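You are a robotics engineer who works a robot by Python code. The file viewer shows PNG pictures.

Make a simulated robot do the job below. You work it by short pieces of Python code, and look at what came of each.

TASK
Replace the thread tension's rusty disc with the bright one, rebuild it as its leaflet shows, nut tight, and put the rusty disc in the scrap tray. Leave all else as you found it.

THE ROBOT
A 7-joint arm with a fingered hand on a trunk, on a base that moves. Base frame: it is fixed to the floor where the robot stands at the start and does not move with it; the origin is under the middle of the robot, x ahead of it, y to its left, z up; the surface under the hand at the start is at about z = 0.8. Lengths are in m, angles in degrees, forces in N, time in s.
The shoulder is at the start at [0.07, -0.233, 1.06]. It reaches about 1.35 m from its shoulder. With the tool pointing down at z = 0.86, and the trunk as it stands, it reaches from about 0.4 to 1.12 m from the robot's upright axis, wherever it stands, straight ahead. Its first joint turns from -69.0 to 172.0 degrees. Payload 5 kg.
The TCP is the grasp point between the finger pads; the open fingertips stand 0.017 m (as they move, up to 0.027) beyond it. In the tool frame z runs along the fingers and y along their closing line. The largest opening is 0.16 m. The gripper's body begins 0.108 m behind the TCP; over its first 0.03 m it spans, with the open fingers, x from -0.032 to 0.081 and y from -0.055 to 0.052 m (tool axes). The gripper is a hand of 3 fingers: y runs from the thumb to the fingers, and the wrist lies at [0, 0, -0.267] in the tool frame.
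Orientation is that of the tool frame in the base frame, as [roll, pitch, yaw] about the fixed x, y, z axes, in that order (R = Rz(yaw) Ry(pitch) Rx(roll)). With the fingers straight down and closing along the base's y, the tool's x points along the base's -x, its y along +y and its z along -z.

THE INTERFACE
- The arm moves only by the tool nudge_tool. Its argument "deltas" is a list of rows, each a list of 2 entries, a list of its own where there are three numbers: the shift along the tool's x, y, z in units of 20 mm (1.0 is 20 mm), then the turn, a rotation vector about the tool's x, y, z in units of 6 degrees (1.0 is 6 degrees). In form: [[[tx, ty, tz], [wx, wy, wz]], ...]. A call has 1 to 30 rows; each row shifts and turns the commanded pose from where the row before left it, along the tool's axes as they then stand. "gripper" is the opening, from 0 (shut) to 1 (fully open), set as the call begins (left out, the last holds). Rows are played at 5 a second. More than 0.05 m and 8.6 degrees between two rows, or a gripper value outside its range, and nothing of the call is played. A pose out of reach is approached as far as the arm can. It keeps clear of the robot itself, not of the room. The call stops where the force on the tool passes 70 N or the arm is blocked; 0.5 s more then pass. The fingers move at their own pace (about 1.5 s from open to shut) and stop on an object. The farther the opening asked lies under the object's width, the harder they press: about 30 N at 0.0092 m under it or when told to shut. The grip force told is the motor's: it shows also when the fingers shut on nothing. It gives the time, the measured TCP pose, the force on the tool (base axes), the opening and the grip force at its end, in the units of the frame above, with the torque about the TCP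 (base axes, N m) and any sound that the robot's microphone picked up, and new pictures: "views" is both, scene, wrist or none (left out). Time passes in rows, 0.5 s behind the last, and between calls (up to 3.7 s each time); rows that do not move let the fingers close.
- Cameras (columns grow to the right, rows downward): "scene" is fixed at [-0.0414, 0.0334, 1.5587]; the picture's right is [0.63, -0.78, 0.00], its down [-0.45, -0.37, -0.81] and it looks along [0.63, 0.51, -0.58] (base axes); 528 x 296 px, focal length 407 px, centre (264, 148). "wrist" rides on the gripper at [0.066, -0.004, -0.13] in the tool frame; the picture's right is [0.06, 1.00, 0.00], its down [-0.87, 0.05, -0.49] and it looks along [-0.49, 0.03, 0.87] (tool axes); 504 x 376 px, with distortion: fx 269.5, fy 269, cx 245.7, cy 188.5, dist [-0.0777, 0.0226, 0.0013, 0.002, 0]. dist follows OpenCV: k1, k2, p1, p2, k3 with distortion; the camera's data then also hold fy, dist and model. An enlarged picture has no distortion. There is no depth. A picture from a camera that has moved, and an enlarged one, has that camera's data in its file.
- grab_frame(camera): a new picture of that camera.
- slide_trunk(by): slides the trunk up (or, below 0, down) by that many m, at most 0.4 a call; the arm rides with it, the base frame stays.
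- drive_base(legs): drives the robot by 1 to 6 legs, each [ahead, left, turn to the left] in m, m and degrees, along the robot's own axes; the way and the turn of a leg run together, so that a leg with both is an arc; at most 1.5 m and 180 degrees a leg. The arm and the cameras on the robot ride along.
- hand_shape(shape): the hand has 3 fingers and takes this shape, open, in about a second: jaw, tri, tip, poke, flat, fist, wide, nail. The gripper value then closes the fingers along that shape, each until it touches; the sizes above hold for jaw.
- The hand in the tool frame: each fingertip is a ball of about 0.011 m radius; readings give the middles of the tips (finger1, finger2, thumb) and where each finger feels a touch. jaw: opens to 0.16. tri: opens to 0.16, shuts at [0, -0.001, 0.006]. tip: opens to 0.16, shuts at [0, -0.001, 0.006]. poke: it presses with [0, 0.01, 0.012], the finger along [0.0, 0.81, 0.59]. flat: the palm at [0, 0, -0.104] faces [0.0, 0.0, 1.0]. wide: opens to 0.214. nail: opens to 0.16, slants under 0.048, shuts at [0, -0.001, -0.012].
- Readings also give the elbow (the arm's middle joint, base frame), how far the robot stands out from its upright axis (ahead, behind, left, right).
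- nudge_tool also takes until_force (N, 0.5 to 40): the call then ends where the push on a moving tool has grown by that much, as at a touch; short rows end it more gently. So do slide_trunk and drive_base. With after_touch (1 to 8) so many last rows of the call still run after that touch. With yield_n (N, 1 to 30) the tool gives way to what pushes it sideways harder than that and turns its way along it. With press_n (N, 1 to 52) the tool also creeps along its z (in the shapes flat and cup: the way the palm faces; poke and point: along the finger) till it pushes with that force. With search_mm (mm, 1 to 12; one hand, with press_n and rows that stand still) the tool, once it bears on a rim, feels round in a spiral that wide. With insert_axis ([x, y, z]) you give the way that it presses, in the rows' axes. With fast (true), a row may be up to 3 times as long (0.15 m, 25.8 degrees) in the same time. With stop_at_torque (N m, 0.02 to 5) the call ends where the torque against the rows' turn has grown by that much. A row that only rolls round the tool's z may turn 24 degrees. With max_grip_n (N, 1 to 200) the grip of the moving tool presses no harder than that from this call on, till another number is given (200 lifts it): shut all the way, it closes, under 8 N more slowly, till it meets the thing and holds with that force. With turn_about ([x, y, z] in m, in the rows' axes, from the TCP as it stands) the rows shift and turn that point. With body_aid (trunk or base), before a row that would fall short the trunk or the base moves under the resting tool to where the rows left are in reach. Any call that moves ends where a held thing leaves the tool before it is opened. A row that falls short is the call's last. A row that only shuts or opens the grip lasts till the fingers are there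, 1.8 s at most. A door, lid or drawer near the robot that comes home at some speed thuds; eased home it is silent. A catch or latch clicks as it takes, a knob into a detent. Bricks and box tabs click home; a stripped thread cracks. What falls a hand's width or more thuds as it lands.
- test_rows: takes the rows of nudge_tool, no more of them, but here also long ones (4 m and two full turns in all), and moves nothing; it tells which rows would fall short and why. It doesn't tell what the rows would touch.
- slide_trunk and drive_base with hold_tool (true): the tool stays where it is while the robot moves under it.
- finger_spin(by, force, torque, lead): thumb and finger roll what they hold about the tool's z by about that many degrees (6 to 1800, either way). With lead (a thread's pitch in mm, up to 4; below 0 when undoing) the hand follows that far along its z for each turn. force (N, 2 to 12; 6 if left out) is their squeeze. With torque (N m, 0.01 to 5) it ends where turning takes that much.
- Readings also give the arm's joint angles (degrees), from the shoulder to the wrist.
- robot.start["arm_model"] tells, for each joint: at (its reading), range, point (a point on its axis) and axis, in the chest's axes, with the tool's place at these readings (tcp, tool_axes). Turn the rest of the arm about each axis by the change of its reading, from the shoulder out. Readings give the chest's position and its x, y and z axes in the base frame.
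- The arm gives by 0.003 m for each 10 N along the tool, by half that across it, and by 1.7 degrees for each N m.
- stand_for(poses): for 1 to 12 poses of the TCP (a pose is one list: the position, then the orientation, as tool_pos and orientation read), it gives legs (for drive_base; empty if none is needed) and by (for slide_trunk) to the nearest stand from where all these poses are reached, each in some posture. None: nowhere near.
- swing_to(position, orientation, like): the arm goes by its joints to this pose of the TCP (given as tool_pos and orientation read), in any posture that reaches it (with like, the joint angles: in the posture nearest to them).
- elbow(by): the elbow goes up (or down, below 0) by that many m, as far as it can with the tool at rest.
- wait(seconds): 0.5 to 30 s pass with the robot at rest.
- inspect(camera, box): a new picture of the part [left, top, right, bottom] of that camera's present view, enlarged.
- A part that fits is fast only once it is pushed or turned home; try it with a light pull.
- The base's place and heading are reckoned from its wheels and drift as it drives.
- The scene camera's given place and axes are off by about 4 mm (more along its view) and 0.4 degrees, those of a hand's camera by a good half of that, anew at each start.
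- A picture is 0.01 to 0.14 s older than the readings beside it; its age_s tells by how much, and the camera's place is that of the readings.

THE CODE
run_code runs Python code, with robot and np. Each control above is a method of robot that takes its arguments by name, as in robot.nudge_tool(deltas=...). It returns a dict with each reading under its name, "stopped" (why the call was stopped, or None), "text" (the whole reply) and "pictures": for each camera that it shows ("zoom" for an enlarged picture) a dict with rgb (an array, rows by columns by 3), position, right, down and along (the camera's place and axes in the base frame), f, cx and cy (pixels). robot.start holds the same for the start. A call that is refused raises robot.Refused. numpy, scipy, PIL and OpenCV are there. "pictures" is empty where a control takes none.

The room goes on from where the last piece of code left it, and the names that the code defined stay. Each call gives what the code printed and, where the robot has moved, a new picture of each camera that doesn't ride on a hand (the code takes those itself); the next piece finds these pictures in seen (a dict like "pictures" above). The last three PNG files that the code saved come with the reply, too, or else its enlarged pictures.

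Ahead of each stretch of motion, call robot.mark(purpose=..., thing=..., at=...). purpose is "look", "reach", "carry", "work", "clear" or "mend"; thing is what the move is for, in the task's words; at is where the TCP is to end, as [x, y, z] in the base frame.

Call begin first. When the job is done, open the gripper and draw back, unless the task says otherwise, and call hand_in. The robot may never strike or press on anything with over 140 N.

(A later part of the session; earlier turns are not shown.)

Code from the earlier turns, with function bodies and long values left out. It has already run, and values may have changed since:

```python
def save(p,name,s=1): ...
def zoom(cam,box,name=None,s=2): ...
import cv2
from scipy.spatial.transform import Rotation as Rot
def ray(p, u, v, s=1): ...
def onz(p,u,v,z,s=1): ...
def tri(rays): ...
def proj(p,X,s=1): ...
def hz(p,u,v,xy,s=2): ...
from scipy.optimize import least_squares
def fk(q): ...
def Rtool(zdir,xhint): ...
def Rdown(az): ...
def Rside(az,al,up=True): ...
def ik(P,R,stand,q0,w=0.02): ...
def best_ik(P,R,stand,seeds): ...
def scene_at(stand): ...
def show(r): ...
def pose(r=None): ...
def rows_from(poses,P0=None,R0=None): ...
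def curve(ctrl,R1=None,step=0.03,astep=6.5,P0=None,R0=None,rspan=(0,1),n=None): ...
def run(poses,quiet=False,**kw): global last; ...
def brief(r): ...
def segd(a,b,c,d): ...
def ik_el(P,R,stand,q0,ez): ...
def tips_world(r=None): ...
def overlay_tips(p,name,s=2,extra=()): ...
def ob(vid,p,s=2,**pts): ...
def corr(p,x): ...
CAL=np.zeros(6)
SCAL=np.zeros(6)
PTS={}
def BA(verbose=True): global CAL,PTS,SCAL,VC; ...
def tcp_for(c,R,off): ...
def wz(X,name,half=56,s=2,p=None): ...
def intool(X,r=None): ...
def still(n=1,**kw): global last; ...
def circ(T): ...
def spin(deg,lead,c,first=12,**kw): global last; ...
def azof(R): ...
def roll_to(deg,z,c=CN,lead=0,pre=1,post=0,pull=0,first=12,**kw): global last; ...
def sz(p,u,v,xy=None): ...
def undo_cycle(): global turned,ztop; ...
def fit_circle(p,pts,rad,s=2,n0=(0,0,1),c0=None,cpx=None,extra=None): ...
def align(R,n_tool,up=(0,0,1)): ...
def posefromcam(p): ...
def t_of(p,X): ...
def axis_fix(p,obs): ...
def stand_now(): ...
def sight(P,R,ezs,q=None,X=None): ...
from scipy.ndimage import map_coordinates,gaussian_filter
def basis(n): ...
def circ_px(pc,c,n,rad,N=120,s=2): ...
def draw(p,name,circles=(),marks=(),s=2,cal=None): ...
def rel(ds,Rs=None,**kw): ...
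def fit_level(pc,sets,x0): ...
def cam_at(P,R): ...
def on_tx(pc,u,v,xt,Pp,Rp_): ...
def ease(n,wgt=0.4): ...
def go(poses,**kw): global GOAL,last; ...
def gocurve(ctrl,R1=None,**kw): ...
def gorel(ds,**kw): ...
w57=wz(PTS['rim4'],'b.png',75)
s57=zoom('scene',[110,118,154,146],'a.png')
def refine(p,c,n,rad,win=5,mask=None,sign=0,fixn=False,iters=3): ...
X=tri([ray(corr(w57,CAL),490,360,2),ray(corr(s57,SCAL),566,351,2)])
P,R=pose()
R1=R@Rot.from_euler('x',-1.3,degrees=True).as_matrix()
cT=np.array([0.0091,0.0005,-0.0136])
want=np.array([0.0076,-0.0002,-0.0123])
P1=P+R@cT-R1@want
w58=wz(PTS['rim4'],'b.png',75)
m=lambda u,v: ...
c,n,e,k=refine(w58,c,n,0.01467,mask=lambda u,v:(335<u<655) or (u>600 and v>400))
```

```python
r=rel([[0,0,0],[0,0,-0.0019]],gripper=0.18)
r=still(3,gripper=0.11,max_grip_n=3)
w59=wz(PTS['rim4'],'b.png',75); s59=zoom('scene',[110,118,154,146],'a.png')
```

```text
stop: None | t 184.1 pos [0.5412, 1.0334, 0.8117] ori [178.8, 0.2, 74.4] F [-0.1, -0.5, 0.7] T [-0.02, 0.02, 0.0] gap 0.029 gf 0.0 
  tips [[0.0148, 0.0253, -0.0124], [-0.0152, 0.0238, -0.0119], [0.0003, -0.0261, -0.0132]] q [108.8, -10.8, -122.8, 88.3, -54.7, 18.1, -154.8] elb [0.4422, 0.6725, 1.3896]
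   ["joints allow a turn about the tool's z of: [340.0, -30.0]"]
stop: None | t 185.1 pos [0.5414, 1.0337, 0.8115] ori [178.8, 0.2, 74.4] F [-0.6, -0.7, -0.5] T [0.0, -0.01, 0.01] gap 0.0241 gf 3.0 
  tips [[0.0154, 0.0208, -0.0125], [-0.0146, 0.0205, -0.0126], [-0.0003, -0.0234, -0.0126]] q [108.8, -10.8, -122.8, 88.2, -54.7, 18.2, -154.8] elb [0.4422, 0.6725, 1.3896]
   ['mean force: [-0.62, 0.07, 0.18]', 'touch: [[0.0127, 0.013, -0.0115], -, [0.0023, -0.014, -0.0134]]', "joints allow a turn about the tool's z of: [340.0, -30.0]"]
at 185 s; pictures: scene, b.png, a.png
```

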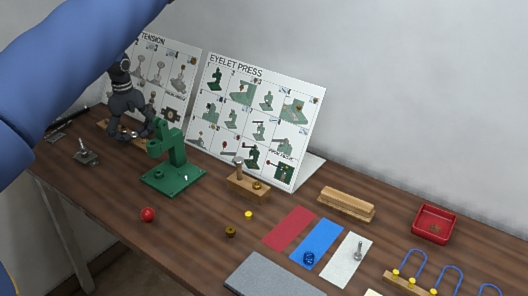

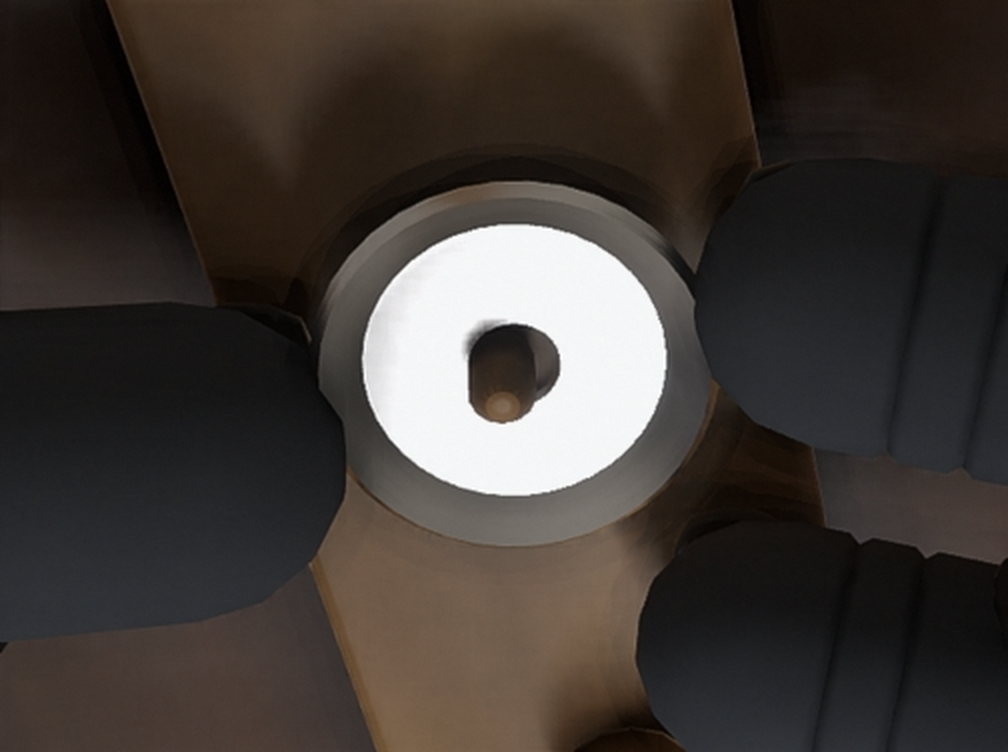

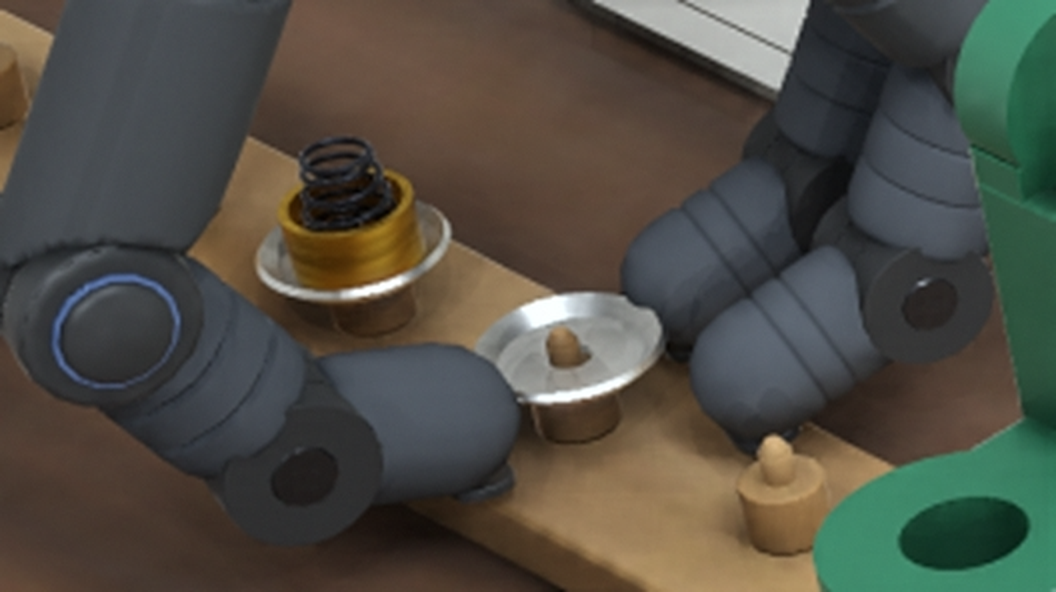

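```python
def disc_fit(p,pts,rad=0.01467,n0=(0,0,1),mask=None,c0=None):
    pc=corr(p,CAL); P,R=posefromcam(p)
    c,n,e=fit_circle(pc,pts,rad,n0=n0,c0=P+R@np.array([0.0075,0,-0.014]) if c0 is None else c0)
    if mask is not None: c,n,e,k=refine(p,c,n,rad,mask=mask)
    print('c',c,'n',n,'err',round(e,2),'tool',t_of(p,c),R.T@n); return c,n
c,n=disc_fit(w59,[(515,180),(420,200),(350,255),(610,201),(672,250),(708,420),(665,487),(590,535),(512,546),(430,531),(365,488)],mask=lambda u,v:(355<u<675))
pg=onz(corr(w59,CAL),503,407,PTS['p4'][2],2); print('peg',pg)
D45=PTS['p5']-PTS['p4']
robot.mark(purpose='work',thing='bright disc',at=list(map(float,pose()[0]+D45+[0,0.009,0.01])))
d0=np.r_[(pg-c)[:2],0]; d1=d0+D45+[0,0.009,0.0105]; print(d0,d1)
r=rel([d0*0.7+[0,0,0.001],d0+[0,0,0.004],d0+[0,0,0.008],d0+[0,-0.002,0.0125]]+[d0+[0,-0.002,0.0125]+(d1-d0-[0,-0.002,0.0125])*s+[0,0,0.003*np.sin(np.pi*s)] for s in ease(4)],views='wrist')
W60=r['pictures']['wrist']; BOX=[180,110,330,222.5]
w60=zoom('wrist',BOX,'b.png'); SB=[118,121,162,149]; s60=zoom('scene',SB,'a.png')
```

```text
c [0.5432 1.0411 0.8244] n [-0.0023  0.0155  0.9999] err 0.35 tool [ 0.0078 -0.0001 -0.0137] [ 0.0134  0.0142 -0.9998]
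peg [0.5424 1.0414 0.8298]
[-0.0009  0.0003  0.    ] [ 0.0008 -0.0406  0.0108]
stop: None | t 187.1 pos [0.5421, 0.9924, 0.8233] ori [178.8, 0.1, 74.4] F [0.9, -0.4, 0.6] T [-0.04, 0.02, 0.02] gap 0.0241 gf 3.2 
  tips [[0.0154, 0.0208, -0.0125], [-0.0146, 0.0205, -0.0126], [-0.0003, -0.0234, -0.0126]] q [110.1, -6.8, -123.0, 92.7, -54.4, 17.1, -155.1] elb [0.4448, 0.6352, 1.4082]
   ['touch: [[0.013, 0.0144, -0.0119], -, [0.0014, -0.0125, -0.0133]]', "joints allow a turn about the tool's z of: [330.0, -30.0]"]
at 187 s; pictures: scene, b.png, a.png
```

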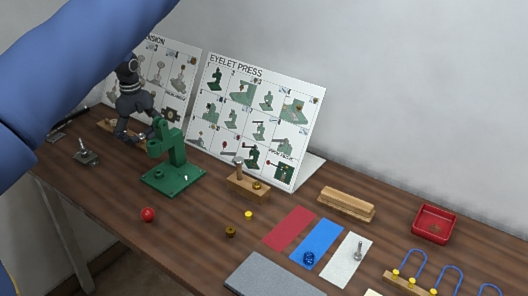

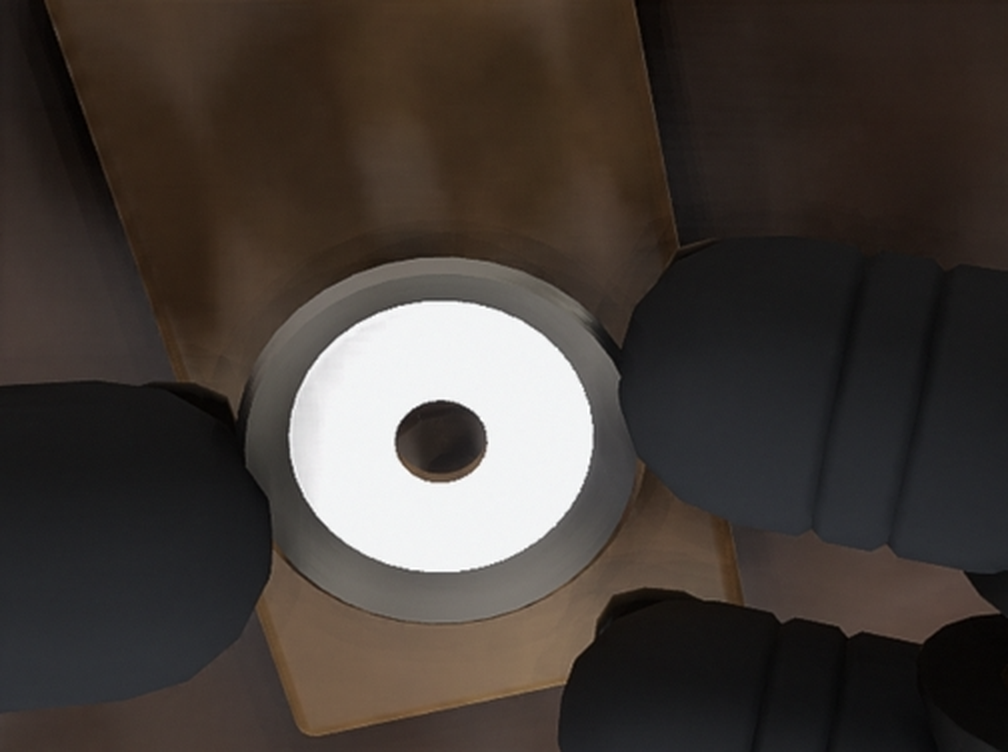

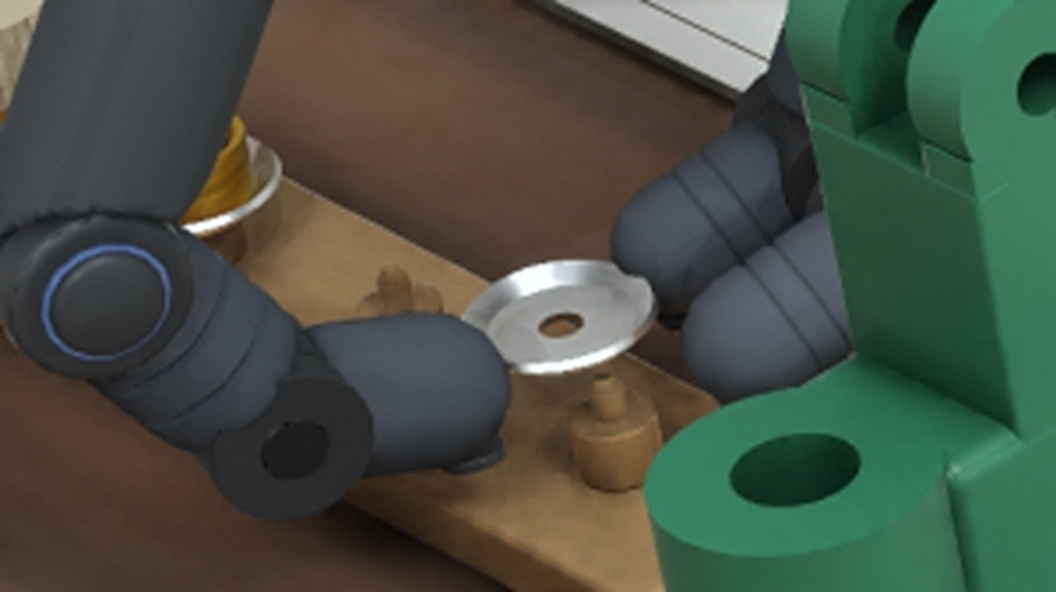

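```python
print(pose())
pw=zoom('wrist',BOX,'w.png')
ps=zoom('scene',SB,'s.png')
```

```text
(array([0.5421, 0.9924, 0.8233]), array([[ 0.2689,  0.963 ,  0.0197],
       [ 0.9632, -0.2688, -0.0073],
       [-0.0017,  0.0209, -0.9998]]))
at 187 s; pictures: w.png, s.png
```

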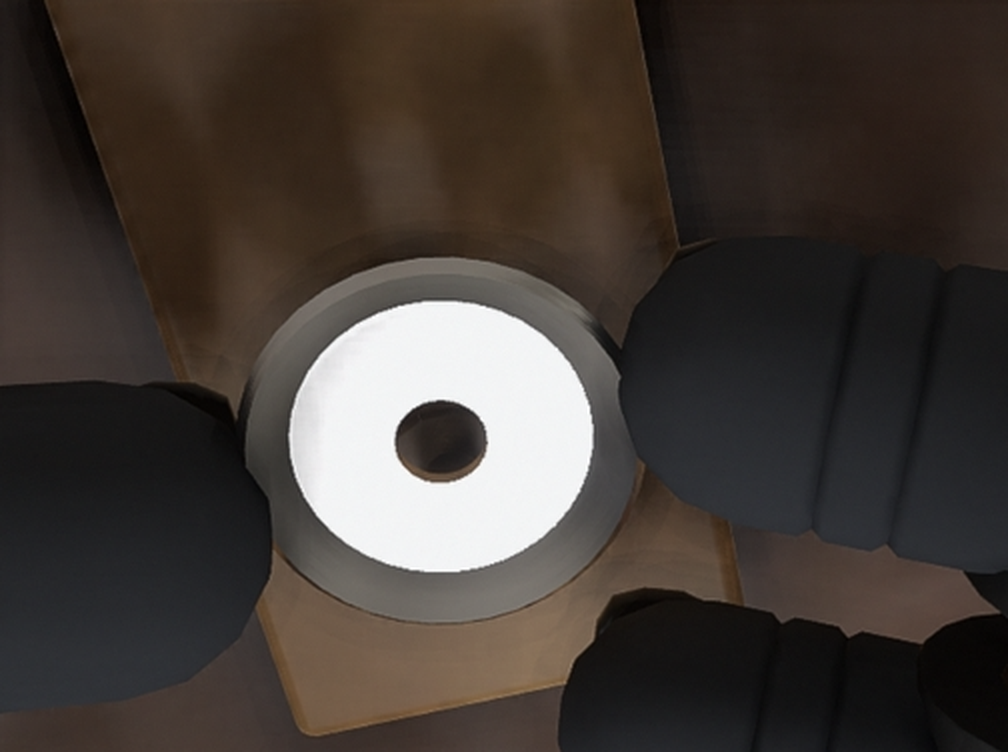

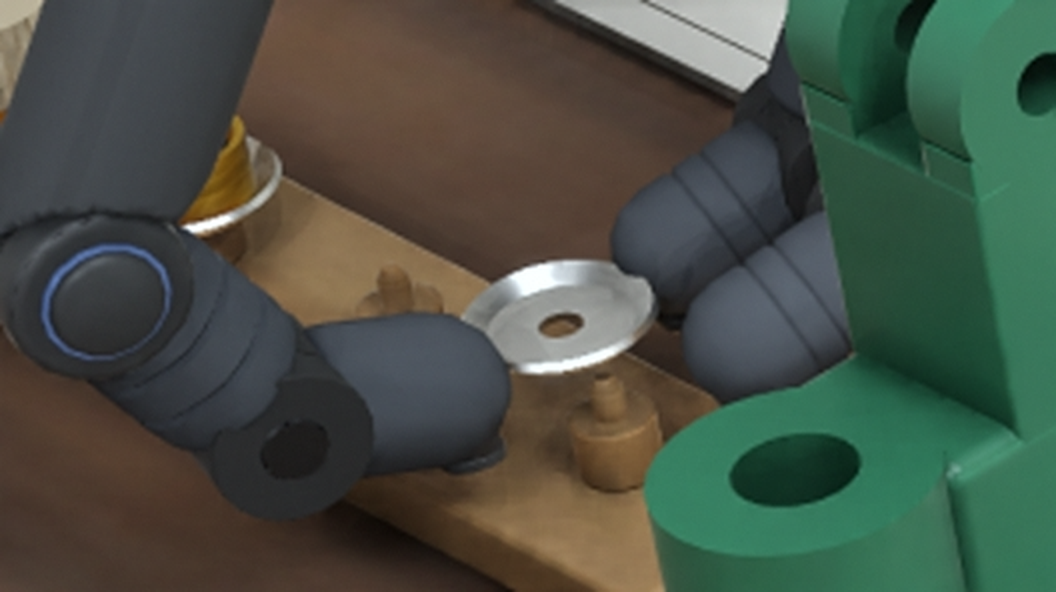

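```python
robot.mark(purpose='work',thing='bright disc',at=[0.5421,0.9924,0.8145])
r=rel([(0,0,-0.002),(0,0,-0.004),(0,0,-0.006)],until_force=3)
pw=zoom('wrist',BOX,'w.png')
ps=zoom('scene',SB,'s.png')
```

```text
stop: None | t 188.1 pos [0.5424, 0.9935, 0.8182] ori [178.9, 0.2, 74.4] F [0.3, -0.4, 0.2] T [-0.02, -0.01, -0.02] gap 0.0241 gf 2.9 
  tips [[0.0154, 0.0208, -0.0125], [-0.0146, 0.0205, -0.0126], [-0.0003, -0.0234, -0.0126]] q [109.7, -7.0, -123.3, 92.4, -54.2, 16.9, -155.2] elb [0.4445, 0.6368, 1.4041]
   ['touch: [[0.0128, 0.0139, -0.0125], -, [0.0028, -0.0124, -0.013]]', "joints allow a turn about the tool's z of: [340.0, -30.0]"]
at 188 s; pictures: scene, w.png, s.png
```

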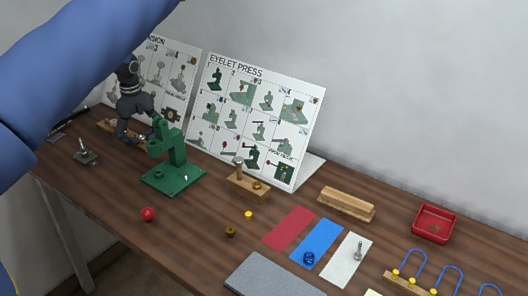

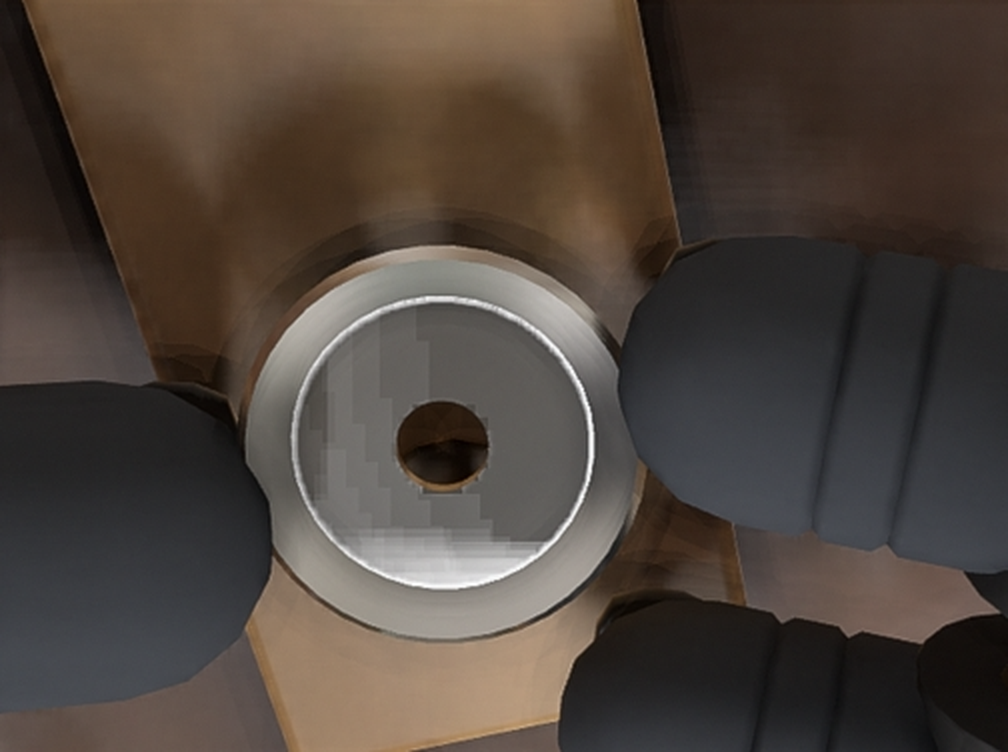

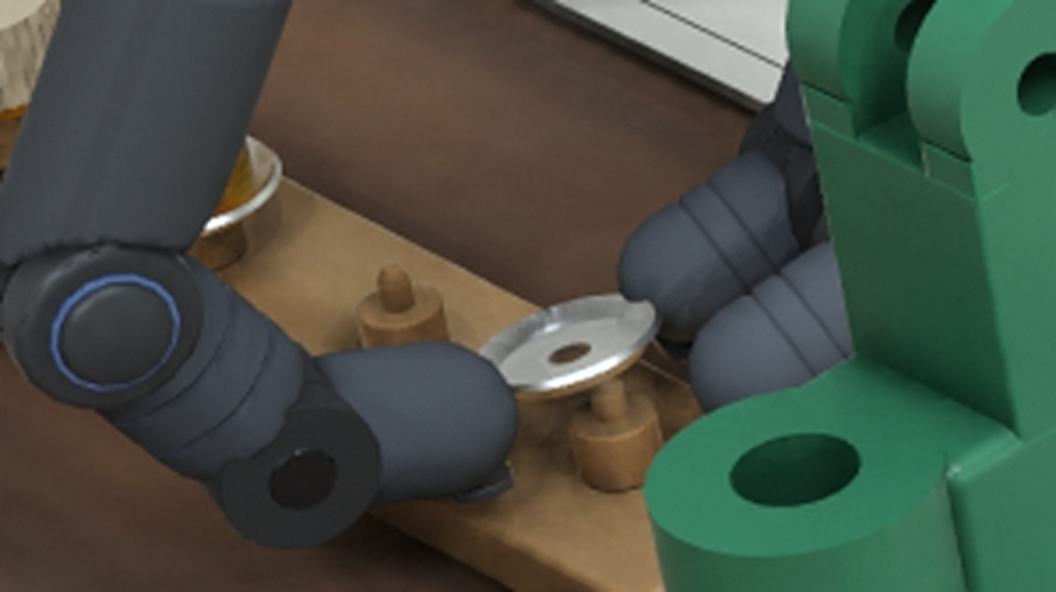

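```python
c,n=disc_fit(pw,[(440,245),(350,268),(280,328),(250,395),(290,565),(360,621),(445,640),(530,622),(595,570),(530,265),(590,308)])
print(np.degrees(np.arctan2(n[1],n[2])))
r=rel([(0,-0.0003,-0.002),(0,-0.0006,-0.004)],until_force=3)
pw=zoom('wrist',BOX,'w.png')
ps=zoom('scene',SB,'s.png')
```

```text
c [0.5438 0.9996 0.8283] n [-0.0021  0.3404  0.9403] err 0.49 tool [ 0.0069  0.0003 -0.0111] [ 0.3252 -0.0748 -0.9426]
19.900211913581508
stop: stopped in row 2: the held thing left the tool; the commanded pose is now the measured one | t 189.2 pos [0.5431, 0.9937, 0.8149] ori [178.8, 0.2, 74.4] F [-1.0, 0.5, -0.2] T [0.04, -0.01, -0.01] gap 0.0201 gf 3.0 
  tips [[0.0149, 0.0195, -0.0123], [-0.0151, 0.0203, -0.0119], [0.0001, -0.021, -0.0137]] q [109.5, -7.0, -123.4, 92.4, -54.1, 16.6, -155.2] elb [0.4445, 0.635, 1.4051]
   ["joints allow a turn about the tool's z of: [340.0, -30.0]", 'stopped in row 2: the held thing left the tool; the commanded pose is now the measured one']
at 189 s; pictures: scene, w.png, s.png
```

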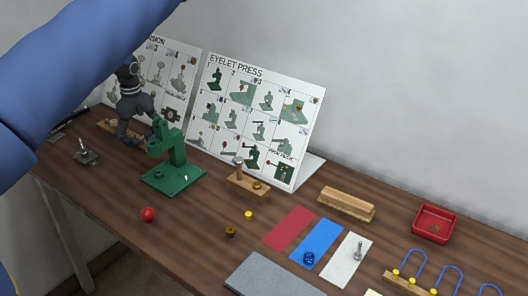

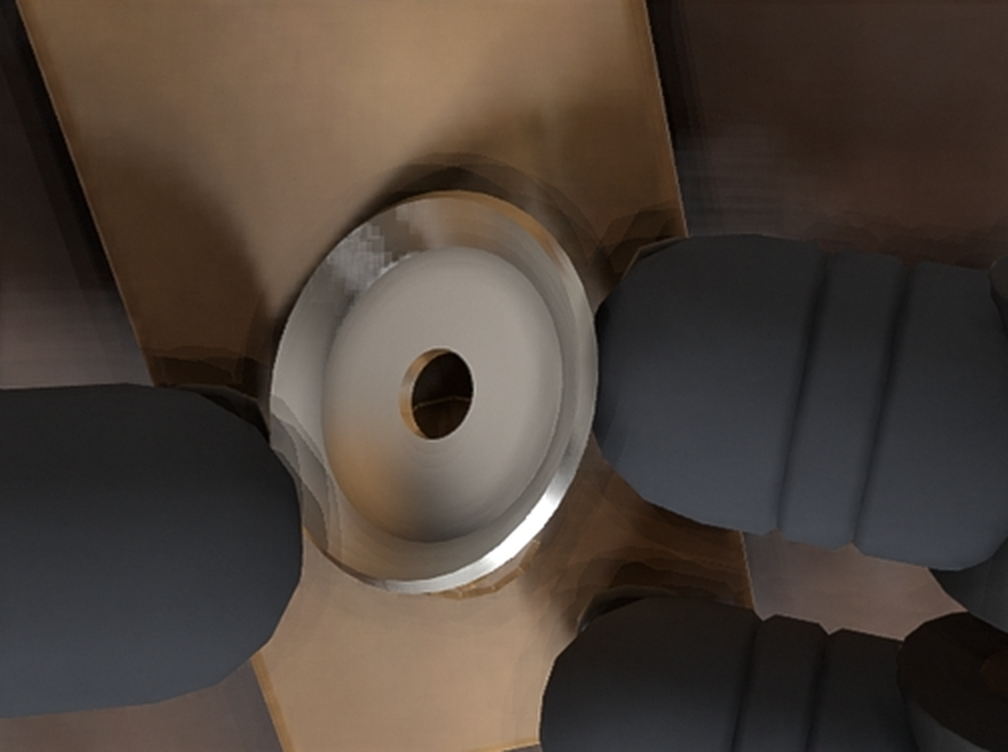

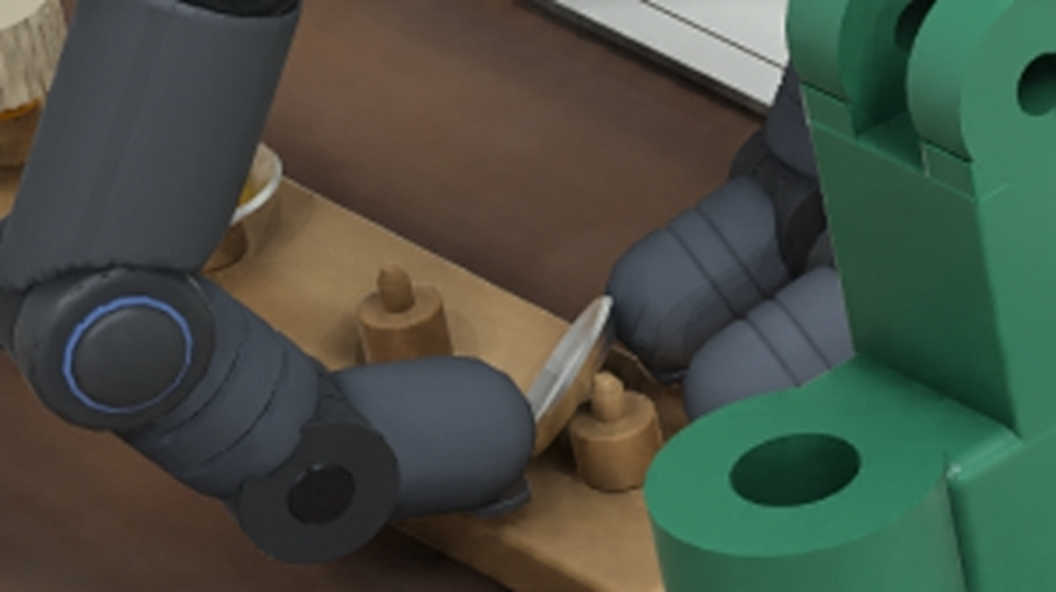

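```python
pts=[(440,191),(380,208),(330,250),(290,316),(273,380),(330,562),(400,594),(450,591),(510,556),(560,492),(590,425),(597,360),(585,295),(550,235),(500,201)]
for n0 in [(-0.5,0.6,0.6),(0.5,0.3,0.8),(0,0.7,0.7)]:
    c,n=disc_fit(pw,pts,n0=n0)
    sc=corr(ps,SCAL)
    print(proj(sc,c,2))
print(tips_world())
print(PTS)
```

```text
c [0.5437 1.0044 0.8264] n [-0.4996  0.5932  0.6313] err 1.03 tool [ 0.0116 -0.0016 -0.0118] [ 0.4369 -0.6268 -0.645 ]
[554.1425 368.2955]
c [0.5452 1.0038 0.8266] n [0.6146 0.0678 0.7859] err 1.19 tool [ 0.0114  0.     -0.012 ] [ 0.2292  0.5904 -0.7739]
[564.4111 364.2073]
c [0.5437 1.0044 0.8264] n [-0.4996  0.5932  0.6313] err 1.03 tool [ 0.0116 -0.0016 -0.0118] [ 0.4369 -0.6268 -0.645 ]
[554.1425 368.2955]
[array([0.5656, 1.0029, 0.8276]), array([0.5584, 0.9738, 0.8273]), array([0.5226, 0.9996, 0.8282])]
{'cup': array([0.3862, 1.0771, 0.8605]), 'nut': array([0.386, 1.077, 0.888]), 'nut9': array([0.5424, 1.1435, 0.848 ]), 'nutB': array([0.386 , 1.0769, 0.8889]), 'p1': array([0.5377, 1.1912, 0.8278]), 'p2': array([0.54  , 1.141 , 0.8286]), 'p3': array([0.5409, 1.0916, 0.8296]), 'p4': array([0.5425, 1.0413, 0.8298]), 'p5': array([0.5442, 0.9915, 0.8301]), 'rim4': array([0.5426, 1.0415, 0.8259]), 'rimU': array([0.3861, 1.0771, 0.8512]), 's1': array([0.5375, 1.1915, 0.8214]), 's2': array([0.5399, 1.1412, 0.8213]), 's3': array([0.541 , 1.0915, 0.8224]), 's5': array([0.5442, 0.9915, 0.8229]), 'scrL': array([0.3845, 1.1184, 0.8085]), 'scrR': array([0.3874, 1.0346, 0.8075]), 'tabc': array([0.3758, 1.0253, 0.8028]), 'tip': array([0.3861, 1.077 , 0.8797]), 'wire': array([0.3965, 1.0541, 0.8405])}
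at 189 s; pictures: none, as the robot has not moved
```

```python
r=robot.wait(seconds=0.5); last=r; brief(r)
pw=zoom('wrist',BOX,'w.png')
ps=zoom('scene',SB,'s.png')
pf=robot.grab_frame(camera='wrist')['pictures']['wrist']; save(pf,'f.png',2)
```

```text
stop: None | t 189.7 pos [0.5431, 0.9937, 0.8149] ori [178.8, 0.2, 74.4] F [0.5, 0.5, 0.1] T [-0.01, -0.01, 0.0] gap 0.0181 gf 0.0 
  tips [[0.015, 0.0197, -0.0127], [-0.0151, 0.0178, -0.0128], [0.0008, -0.0211, -0.014]] q [109.5, -7.0, -123.4, 92.4, -54.1, 16.6, -155.2] elb [0.4445, 0.635, 1.4051]
   ['mean force: [-0.06, 0.16, 0.01]']
at 190 s; pictures: scene, w.png, s.png, f.png
```

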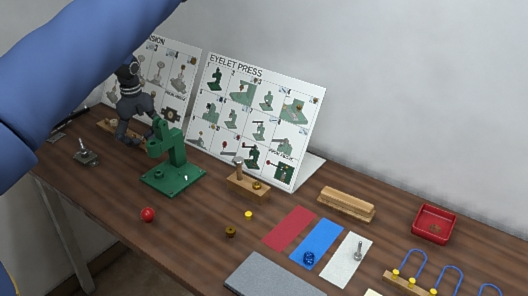

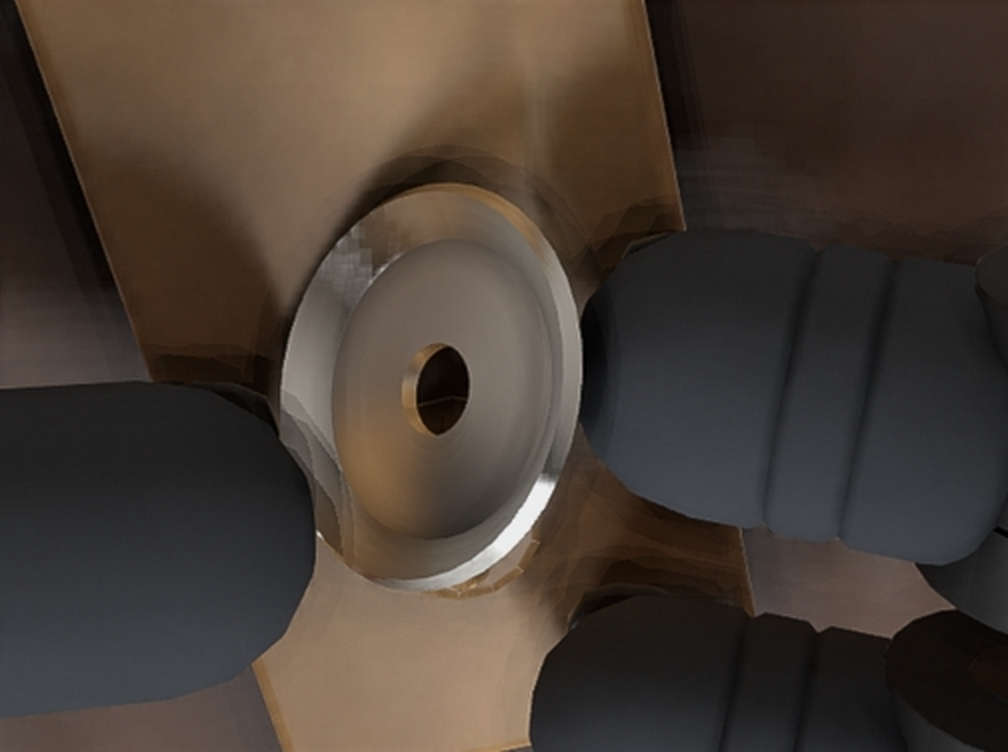

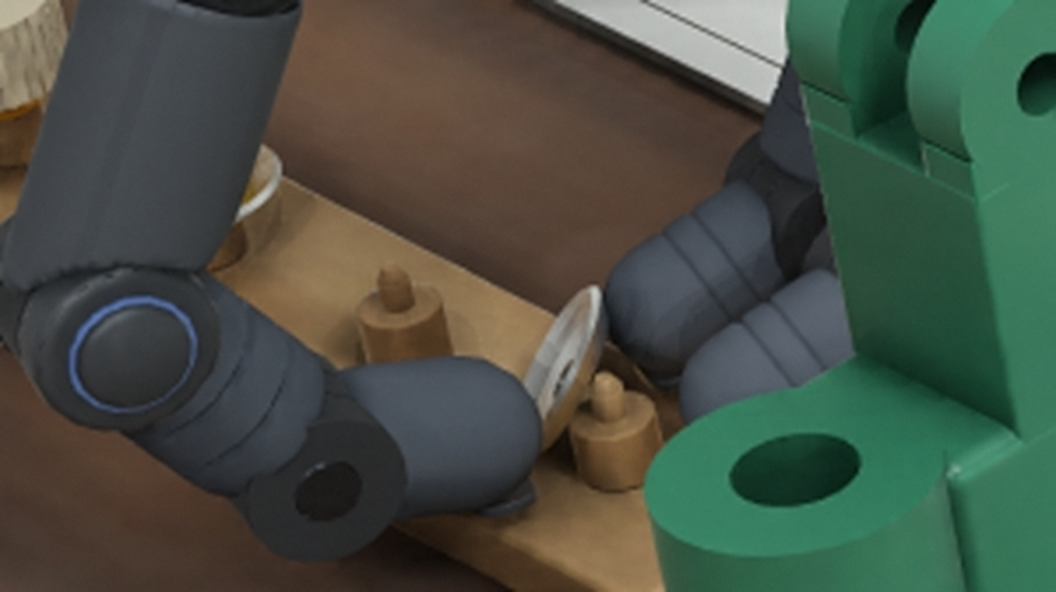

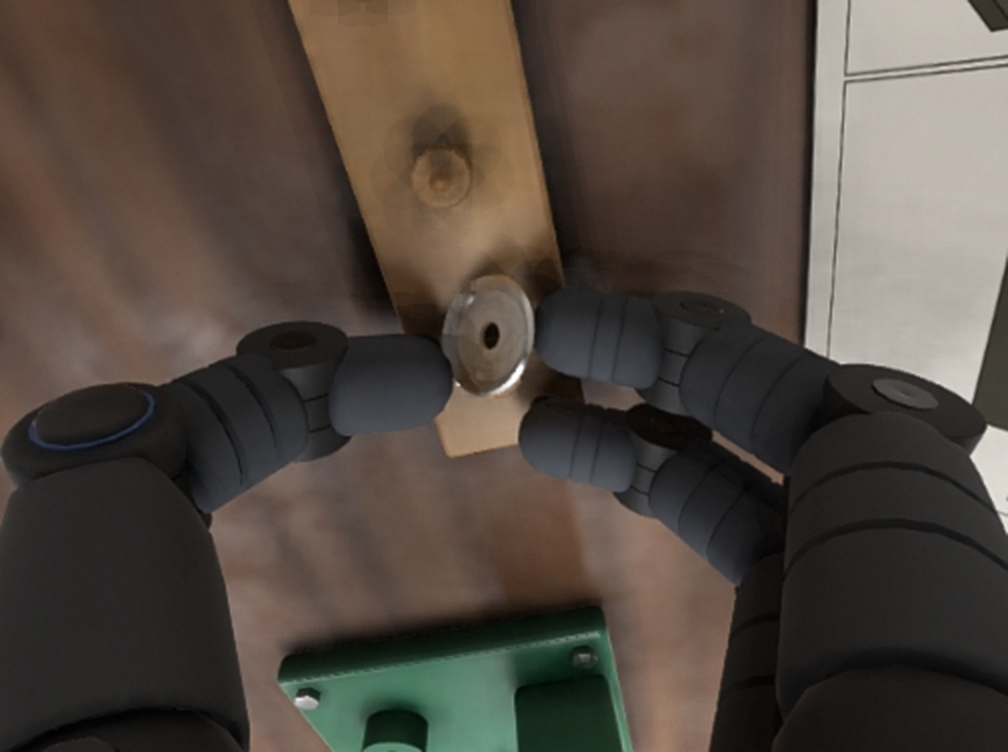

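```python
import time, os
print(os.cpu_count())
pts=[(440,183),(385,202),(335,246),(298,312),(281,385),(335,557),(400,590),(450,584),(505,548),(550,490),(576,420),(582,355),(573,290),(545,228),(500,193)]
c,n=disc_fit(pw,pts,n0=(-0.55,0.6,0.55))
print('tilt',np.degrees(np.arccos(n[2])),'az',np.degrees(np.arctan2(n[1],n[0])))
pc=corr(pw,CAL)
for uv in [(20,0),(148,378),(255,665),(288,750),(640,0),(682,228),(750,612)]:
    print(uv,onz(pc,uv[0],uv[1],0.8125) if True else None)
pfc=corr(pf,CAL)
for uv in [(290,0),(405,332),(449,457),(515,0),(563,285),(440,181)]:
    print(uv,onz(pfc,uv[0],uv[1],0.8125))
draw(ps,'s.png',circles=[(c,n,0.01467)],marks=[PTS['p5'],PTS['p4'],PTS['s5']],cal=SCAL)
z1=zoom('wrist',[190,150,274,213],'z1.png')
z2=zoom('scene',[128,130,156,149],'z2.png')
```

```text
2
c [0.5438 1.0051 0.8269] n [-0.5766  0.5709  0.5844] err 0.68 tool [ 0.0123 -0.0017 -0.0122] [ 0.3949 -0.6961 -0.5995]
tilt 54.23784347818114 az 135.28376353081563
(20, 0) [0.5223 1.0339 0.8125]
(148, 378) [0.5238 0.9644 0.8125]
(255, 665) [0.5278 0.8802 0.8125]
(288, 750) [0.5298 0.8463 0.8125]
(640, 0) [0.6101 1.0153 0.8125]
(682, 228) [0.6181 0.9753 0.8125]
(750, 612) [0.638  0.873  0.8125]
(290, 0) [0.5773 1.0685 0.8125]
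(405, 332) [0.6471 0.8154 0.8125]
(449, 457) [0.7558 0.4359 0.8125]
(515, 0) [0.6712 1.0513 0.8125]
(563, 285) [0.7669 0.8467 0.8125]
(440, 181) [0.6517 0.9663 0.8125]
at 190 s; pictures: s.png, z1.png, z2.png
```

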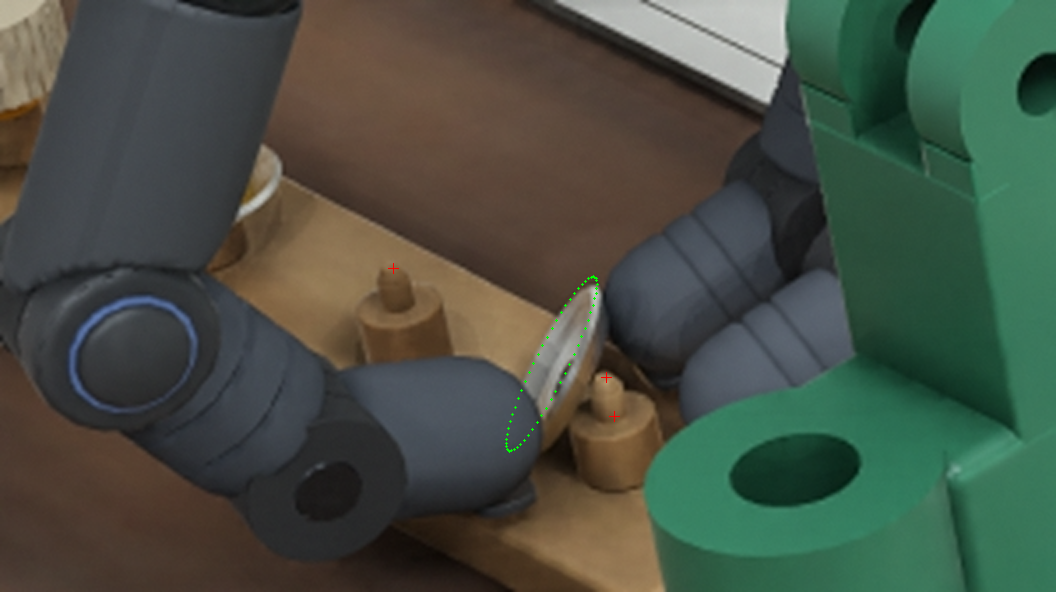

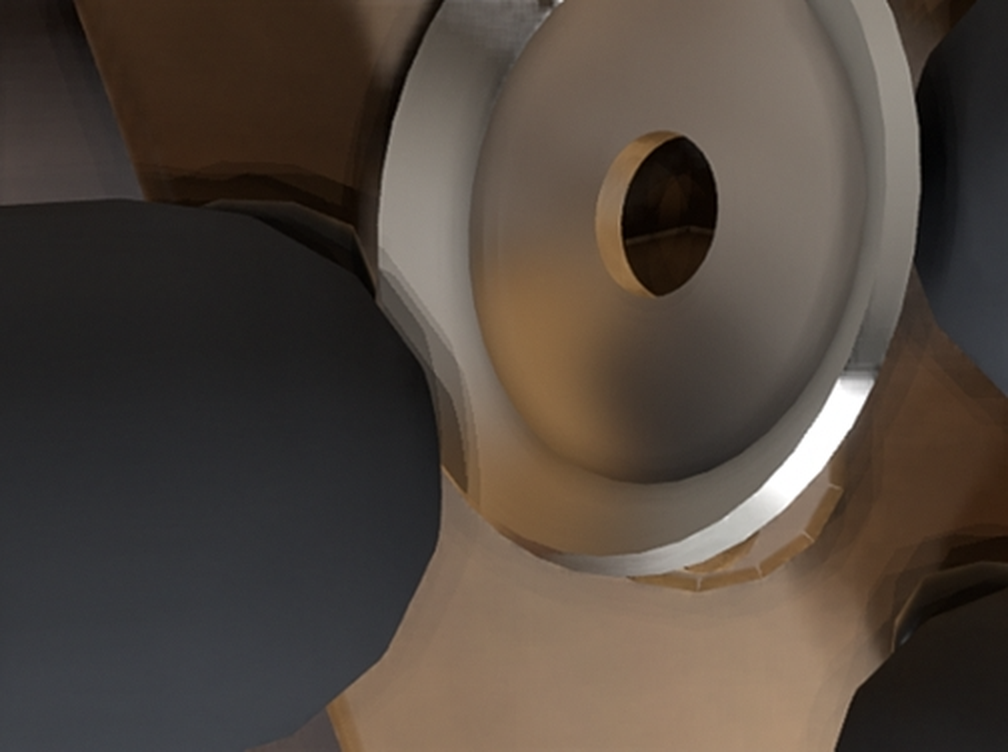

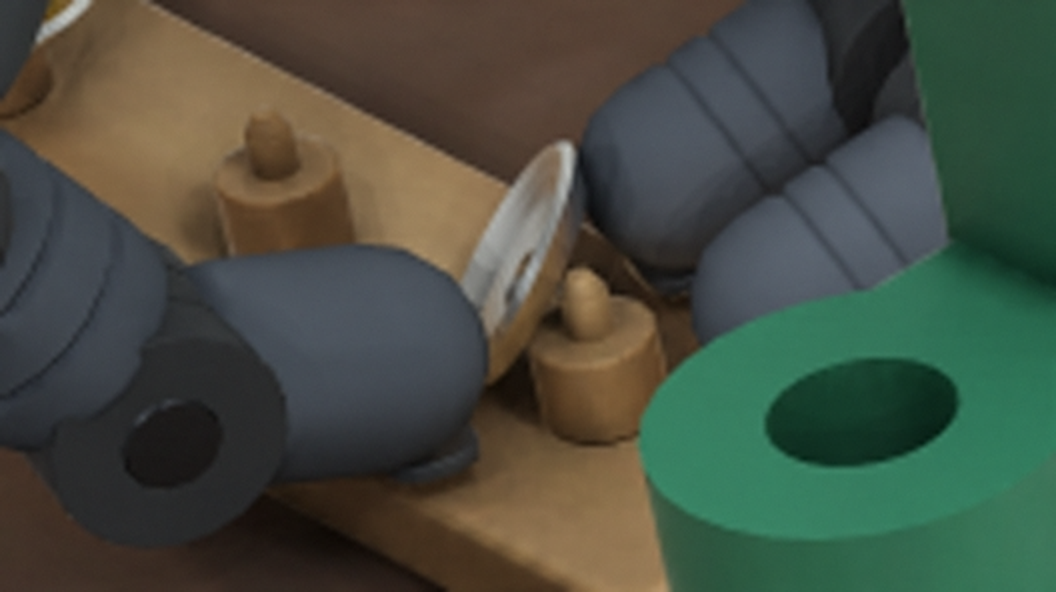

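```python
def oz(pc,u,v,z,s=2):
    o,d=ray(pc,u,v,s); return o+d*(z-o[2])/d[2]
for uv in [(20,0),(148,378),(255,665),(288,750),(640,0),(682,228),(750,612)]:
    print(uv,oz(pc,uv[0],uv[1],0.8125))
for uv in [(290,0),(405,332),(449,457),(515,0),(563,285)]:
    print(uv,oz(pfc,uv[0],uv[1],0.8125))
print('p4',oz(pfc,440,181,0.830))
z1c=corr(z1,CAL)
for uv in [(205,205),(290,200),(352,228),(375,290)]:
    print('nail',uv,t_of(z1,oz(z1c,uv[0],uv[1],0.8175)))
for uv in [(893,650),(900,610),(925,575),(1000,562)]:
    print('nail f2',uv,t_of(z1,oz(z1c,uv[0],uv[1],0.8175)))
print(posefromcam(z1),pose())
```

```text
(20, 0) [0.5209 1.0342 0.8125]
(148, 378) [0.5214 1.0036 0.8125]
(255, 665) [0.5227 0.9749 0.8125]
(288, 750) [0.5233 0.9653 0.8125]
(640, 0) [0.5645 1.025  0.8125]
(682, 228) [0.5651 1.0072 0.8125]
(750, 612) [0.566  0.9711 0.8125]
(290, 0) [0.5193 1.0811 0.8125]
(405, 332) [0.522  1.0037 0.8125]
(449, 457) [0.5232 0.9606 0.8125]
(515, 0) [0.5641 1.0712 0.8125]
(563, 285) [0.5648 1.0079 0.8125]
p4 [0.5424 1.0419 0.83  ]
nail (205, 205) [ 0.0068 -0.0197 -0.0032]
nail (290, 200) [ 0.0073 -0.0161 -0.0031]
nail (352, 228) [ 0.0061 -0.0134 -0.0031]
nail (375, 290) [ 0.0032 -0.0123 -0.003 ]
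nail f2 (893, 650) [-0.0143  0.0122 -0.0025]
nail f2 (900, 610) [-0.0121  0.0123 -0.0025]
nail f2 (925, 575) [-0.0101  0.0132 -0.0025]
nail f2 (1000, 562) [-0.0092  0.0166 -0.0024]
(array([0.5424, 0.9927, 0.8147]), array([[ 0.2681,  0.9632,  0.0199],
       [ 0.9635, -0.268 , -0.0066],
       [-0.0011,  0.0209, -0.9997]])) (array([0.5431, 0.9937, 0.8149]), array([[ 0.2689,  0.963 ,  0.0192],
       [ 0.9632, -0.2688, -0.009 ],
       [-0.0035,  0.0209, -0.9998]]))
at 190 s; pictures: none, as the robot has not moved
```

```python
z2c=corr(z2,SCAL)
def jfit(views,c0,n0,rad=0.01467):
    n0=np.array(n0,float)/np.linalg.norm(n0); a=np.cross(n0,[0.3,0.5,0.1]);a/=np.linalg.norm(a);b=np.cross(n0,a)
    th=np.linspace(0,2*np.pi,720)
    def f(x):
        n=n0+a*x[3]+b*x[4]; n/=np.linalg.norm(n); u=np.cross(n,a);u/=np.linalg.norm(u);v=np.cross(n,u)
        C=x[:3]+rad*(np.cos(th)[:,None]*u+np.sin(th)[:,None]*v); res=[]
        for p,pts,sig in views:
            for q in pts:
                o,d=ray(p,q[0],q[1],2); V=C-o; D=np.linalg.norm(V-(V@d)[:,None]*d,axis=1); res.append(D.min()/sig)
        return np.array(res)
    s=least_squares(f,np.r_[c0,0,0],x_scale=[.001]*3+[.05]*2,diff_step=None); x=s.x; n=n0+a*x[3]+b*x[4]; n/=np.linalg.norm(n)
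    return x[:3],n,np.sqrt(np.mean(s.fun**2))
cj,nj,e=jfit([(pc,pts,0.0001),(z2c,[(566,141),(510,195),(463,275),(577,165),(560,230),(525,305),(492,362)],0.0003)],c,n)
print(cj,nj,e,np.degrees(np.arccos(nj[2])))
SIM=r'''
import numpy as np
PROF=np.array([[4.25,-2.25],[11.1,-2.25],[14.1,0.25]])*1e-3; TH=0.00065; ZG=-0.0016
def sdf(q):
    r=np.hypot(q[...,0],q[...,1])+1e-12; z=q[...,2]+ZG; best=None
    for k in range(2):
        A=PROF[k];d=PROF[k+1]-A; t=np.clip(((r-A[0])*d[0]+(z-A[1])*d[1])/(d@d),0,1)
        dr=r-A[0]-t*d[0]; dz=z-A[1]-t*d[1]; D=np.hypot(dr,dz)
        if best is None: best=[D,dr,dz]
        else:
            m=D<best[0]; best=[np.where(m,D,best[0]),np.where(m,dr,best[1]),np.where(m,dz,best[2])]
    D,dr,dz=best; D=D+1e-12
    return D-TH,np.stack([dr/D*q[...,0]/r,dr/D*q[...,1]/r,dz/D],-1)
def cr(a,b): return np.stack([a[...,1]*b[...,2]-a[...,2]*b[...,1],a[...,2]*b[...,0]-a[...,0]*b[...,2],a[...,0]*b[...,1]-a[...,1]*b[...,0]],-1)
def hand_spheres(tips):
    S=[];r=[]
    for T,sg in zip(tips,(1,1,-1)):
        T=np.array(T)
        for k in (0,0.005,0.010,0.016): S.append(T+[0,sg*k,-0.12*k]); r.append(0.011)
        for x,y in ((0,8),(2,8),(-2,8),(4,7.3),(-4,7.3),(5.5,5.5),(-5.5,5.5),(6,3),(-6,3)): S.append(T+[x*1e-3,-sg*(y-1.3)*1e-3,0.0102]); r.append(0.0012)
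    return np.array(S),np.array(r)
def simulate(c0,n0,hand,T,muf,mub,off,zb,pegs,dt=2.5e-4,log=0.1,xr=(0.5215,0.565),zt=None):
    B=len(muf); m=0.007; I=np.array([.27,.27,.54])*m*0.01467**2; k=1200.; cd=1.2
    n0=np.array(n0)/np.linalg.norm(n0); u=np.cross(n0,[0.1,0.03,1]);u/=np.linalg.norm(u); R=np.tile(np.c_[u,np.cross(n0,u),n0],(B,1,1))
    x=np.tile(c0+n0*ZG,(B,1)); v=np.zeros((B,3)); w=np.zeros((B,3))
    St=[];rs=[]
    for p in pegs:
        for z in (0.015,0.0125): St.append([p[0],p[1],zb+z]); rs.append(0.0025)
        St.append([p[0],p[1],zb+0.0035]); rs.append(0.0065)
        for a in np.arange(14)*2*np.pi/14: St.append([p[0]+0.005*np.cos(a),p[1]+0.005*np.sin(a),zb+0.0085]); rs.append(0.0015)
    St=np.array(St).reshape(-1,3); H0,rh=hand(0); rad=np.r_[rh,rs]; nh=len(rh); ns=len(rad)
    an=np.arange(8)*np.pi/4; ring=np.array([[P[0]*np.cos(a),P[0]*np.sin(a),P[1]-ZG] for P in PROF[1:] for a in an]); nf=len(ring)+2
    mu=np.c_[np.tile(muf[:,None],(1,nh)),np.tile(mub[:,None],(1,ns-nh+nf))]; ft=np.zeros((B,ns+nf,3)); out=[]; hd=0.01; nsub=int(round(hd/dt)); nl=int(round(log/dt))
    zt=zb-0.011 if zt is None else zt
    for i in range(int(T/dt)+1):
        if i%nsub==0:
            Ha=hand(i*dt)[0]; Hv=(hand(i*dt+hd)[0]-Ha)/hd; Vo=np.r_[Hv,np.zeros((ns-nh+nf,3))]
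        S=np.concatenate([Ha[None]+Hv[None]*(i%nsub)*dt+off[:,None],np.tile(St,(B,1,1))],1)
        q=(S-x[:,None])@R; D,g=sdf(q); N=-g@R.transpose(0,2,1); pen=rad-D; rc=S-x[:,None]+N*rad[:,None]
        n=R[:,:,2]; dd=n*n[:,2:3]-[0,0,1]; dd/=np.linalg.norm(dd,axis=1)[:,None]+1e-9
        rf=np.concatenate([ring@R.transpose(0,2,1)]+[(dd*P[0]+n*(P[1]-ZG))[:,None] for P in PROF[1:]],1); rf[...,2]-=TH
        X=rf+x[:,None]; zf=np.where((X[...,0]>xr[0])&(X[...,0]<xr[1])&(X[...,2]>zb-0.002),zb,zt)
        pen=np.c_[pen,zf-X[...,2]]; N=np.concatenate([N,np.tile([0,0,1.],(B,nf,1))],1); rc=np.concatenate([rc,rf],1)
        vr=v[:,None]+cr(w[:,None],rc)-Vo; vn=(vr*N).sum(-1); act=pen>0; na=np.maximum(act.sum(1,keepdims=True)/3,1)
        fn=np.where(act,np.maximum(k*pen-cd*vn/na,0),0); vt=vr-vn[...,None]*N
        ft=ft-(ft*N).sum(-1)[...,None]*N-0.7*k*vt*dt; f=ft-0.5*cd*vt/na[...,None]; fm=np.linalg.norm(f,axis=-1)+1e-12; sc=np.minimum(1,mu*fn/fm); f=f*sc[...,None]
        ft=np.where((sc<1)[...,None],f,ft); F=f+fn[...,None]*N
        v=v+dt*(F.sum(1)/m-[0,0,9.81]); tq=cr(rc,F).sum(1); wb=(w[:,None]@R)[:,0]; tb=(tq[:,None]@R)[:,0]
        wb=(wb+dt*(tb-cr(wb,I*wb))/I)*(1-2*dt); w=(R@wb[...,None])[...,0]; x=x+dt*v
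        R=R+dt*cr(w[:,None],R.transpose(0,2,1)).transpose(0,2,1); R=1.5*R-0.5*R@R.transpose(0,2,1)@R
        if i%nl==0: out.append(np.c_[x-R[:,:,2]*ZG,R[:,:,2],fn[:,:13].sum(1),fn[:,13:26].sum(1),fn[:,26:39].sum(1),fn[:,39:ns].sum(1),fn[:,ns:].sum(1)])
    return np.array(out)
'''
simns={}; exec(SIM,simns)
Pc,Rc_=posefromcam(z1); tips0=np.array(last['fingertips'])
S,rr=simns['hand_spheres'](tips0); W=Pc+S@Rc_.T
for cc,nn in ((c,n),(cj,nj)):
    u=np.cross(nn,[0,0,1]);u/=np.linalg.norm(u);Rd=np.c_[u,np.cross(nn,u),nn]
    D,_=simns['sdf']((W-(cc+nn*simns['ZG']))@Rd); print(np.round((D-rr)*1000,1).reshape(3,-1))
    print('low',cc[2]+nn[2]*0.00025-0.0141*np.sqrt(1-nn[2]**2)-0.00065)
```

```text
[0.5438 1.0044 0.8255] [-0.5753  0.55    0.6054] 1.663595615087166 52.73994969015243
[[ 1.   5.7 10.5 16.4 10.9 10.1 11.7 10.1 13.  11.3 14.8 13.4 16.8]
 [13.4 16.8 20.4 25.  22.7 21.4 24.1 20.7 25.9 21.1 27.9 22.6 29.7]
 [-0.1  4.7  9.6 15.5  3.2  2.   4.6  1.6  6.4  3.1  8.4  5.5 10.3]]
low 0.8149662583434268
[[ 0.5  5.3 10.2 16.   9.9  9.2 10.6  9.2 11.9 10.6 13.7 12.7 15.6]
 [12.4 15.8 19.5 24.1 21.3 20.  22.7 19.2 24.5 19.7 26.6 21.1 28.4]
 [ 0.6  5.4 10.2 16.   2.2  1.2  3.5  1.3  5.3  3.1  7.5  5.6  9.5]]
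low 0.813791140770485
at 190 s; pictures: none, as the robot has not moved
```

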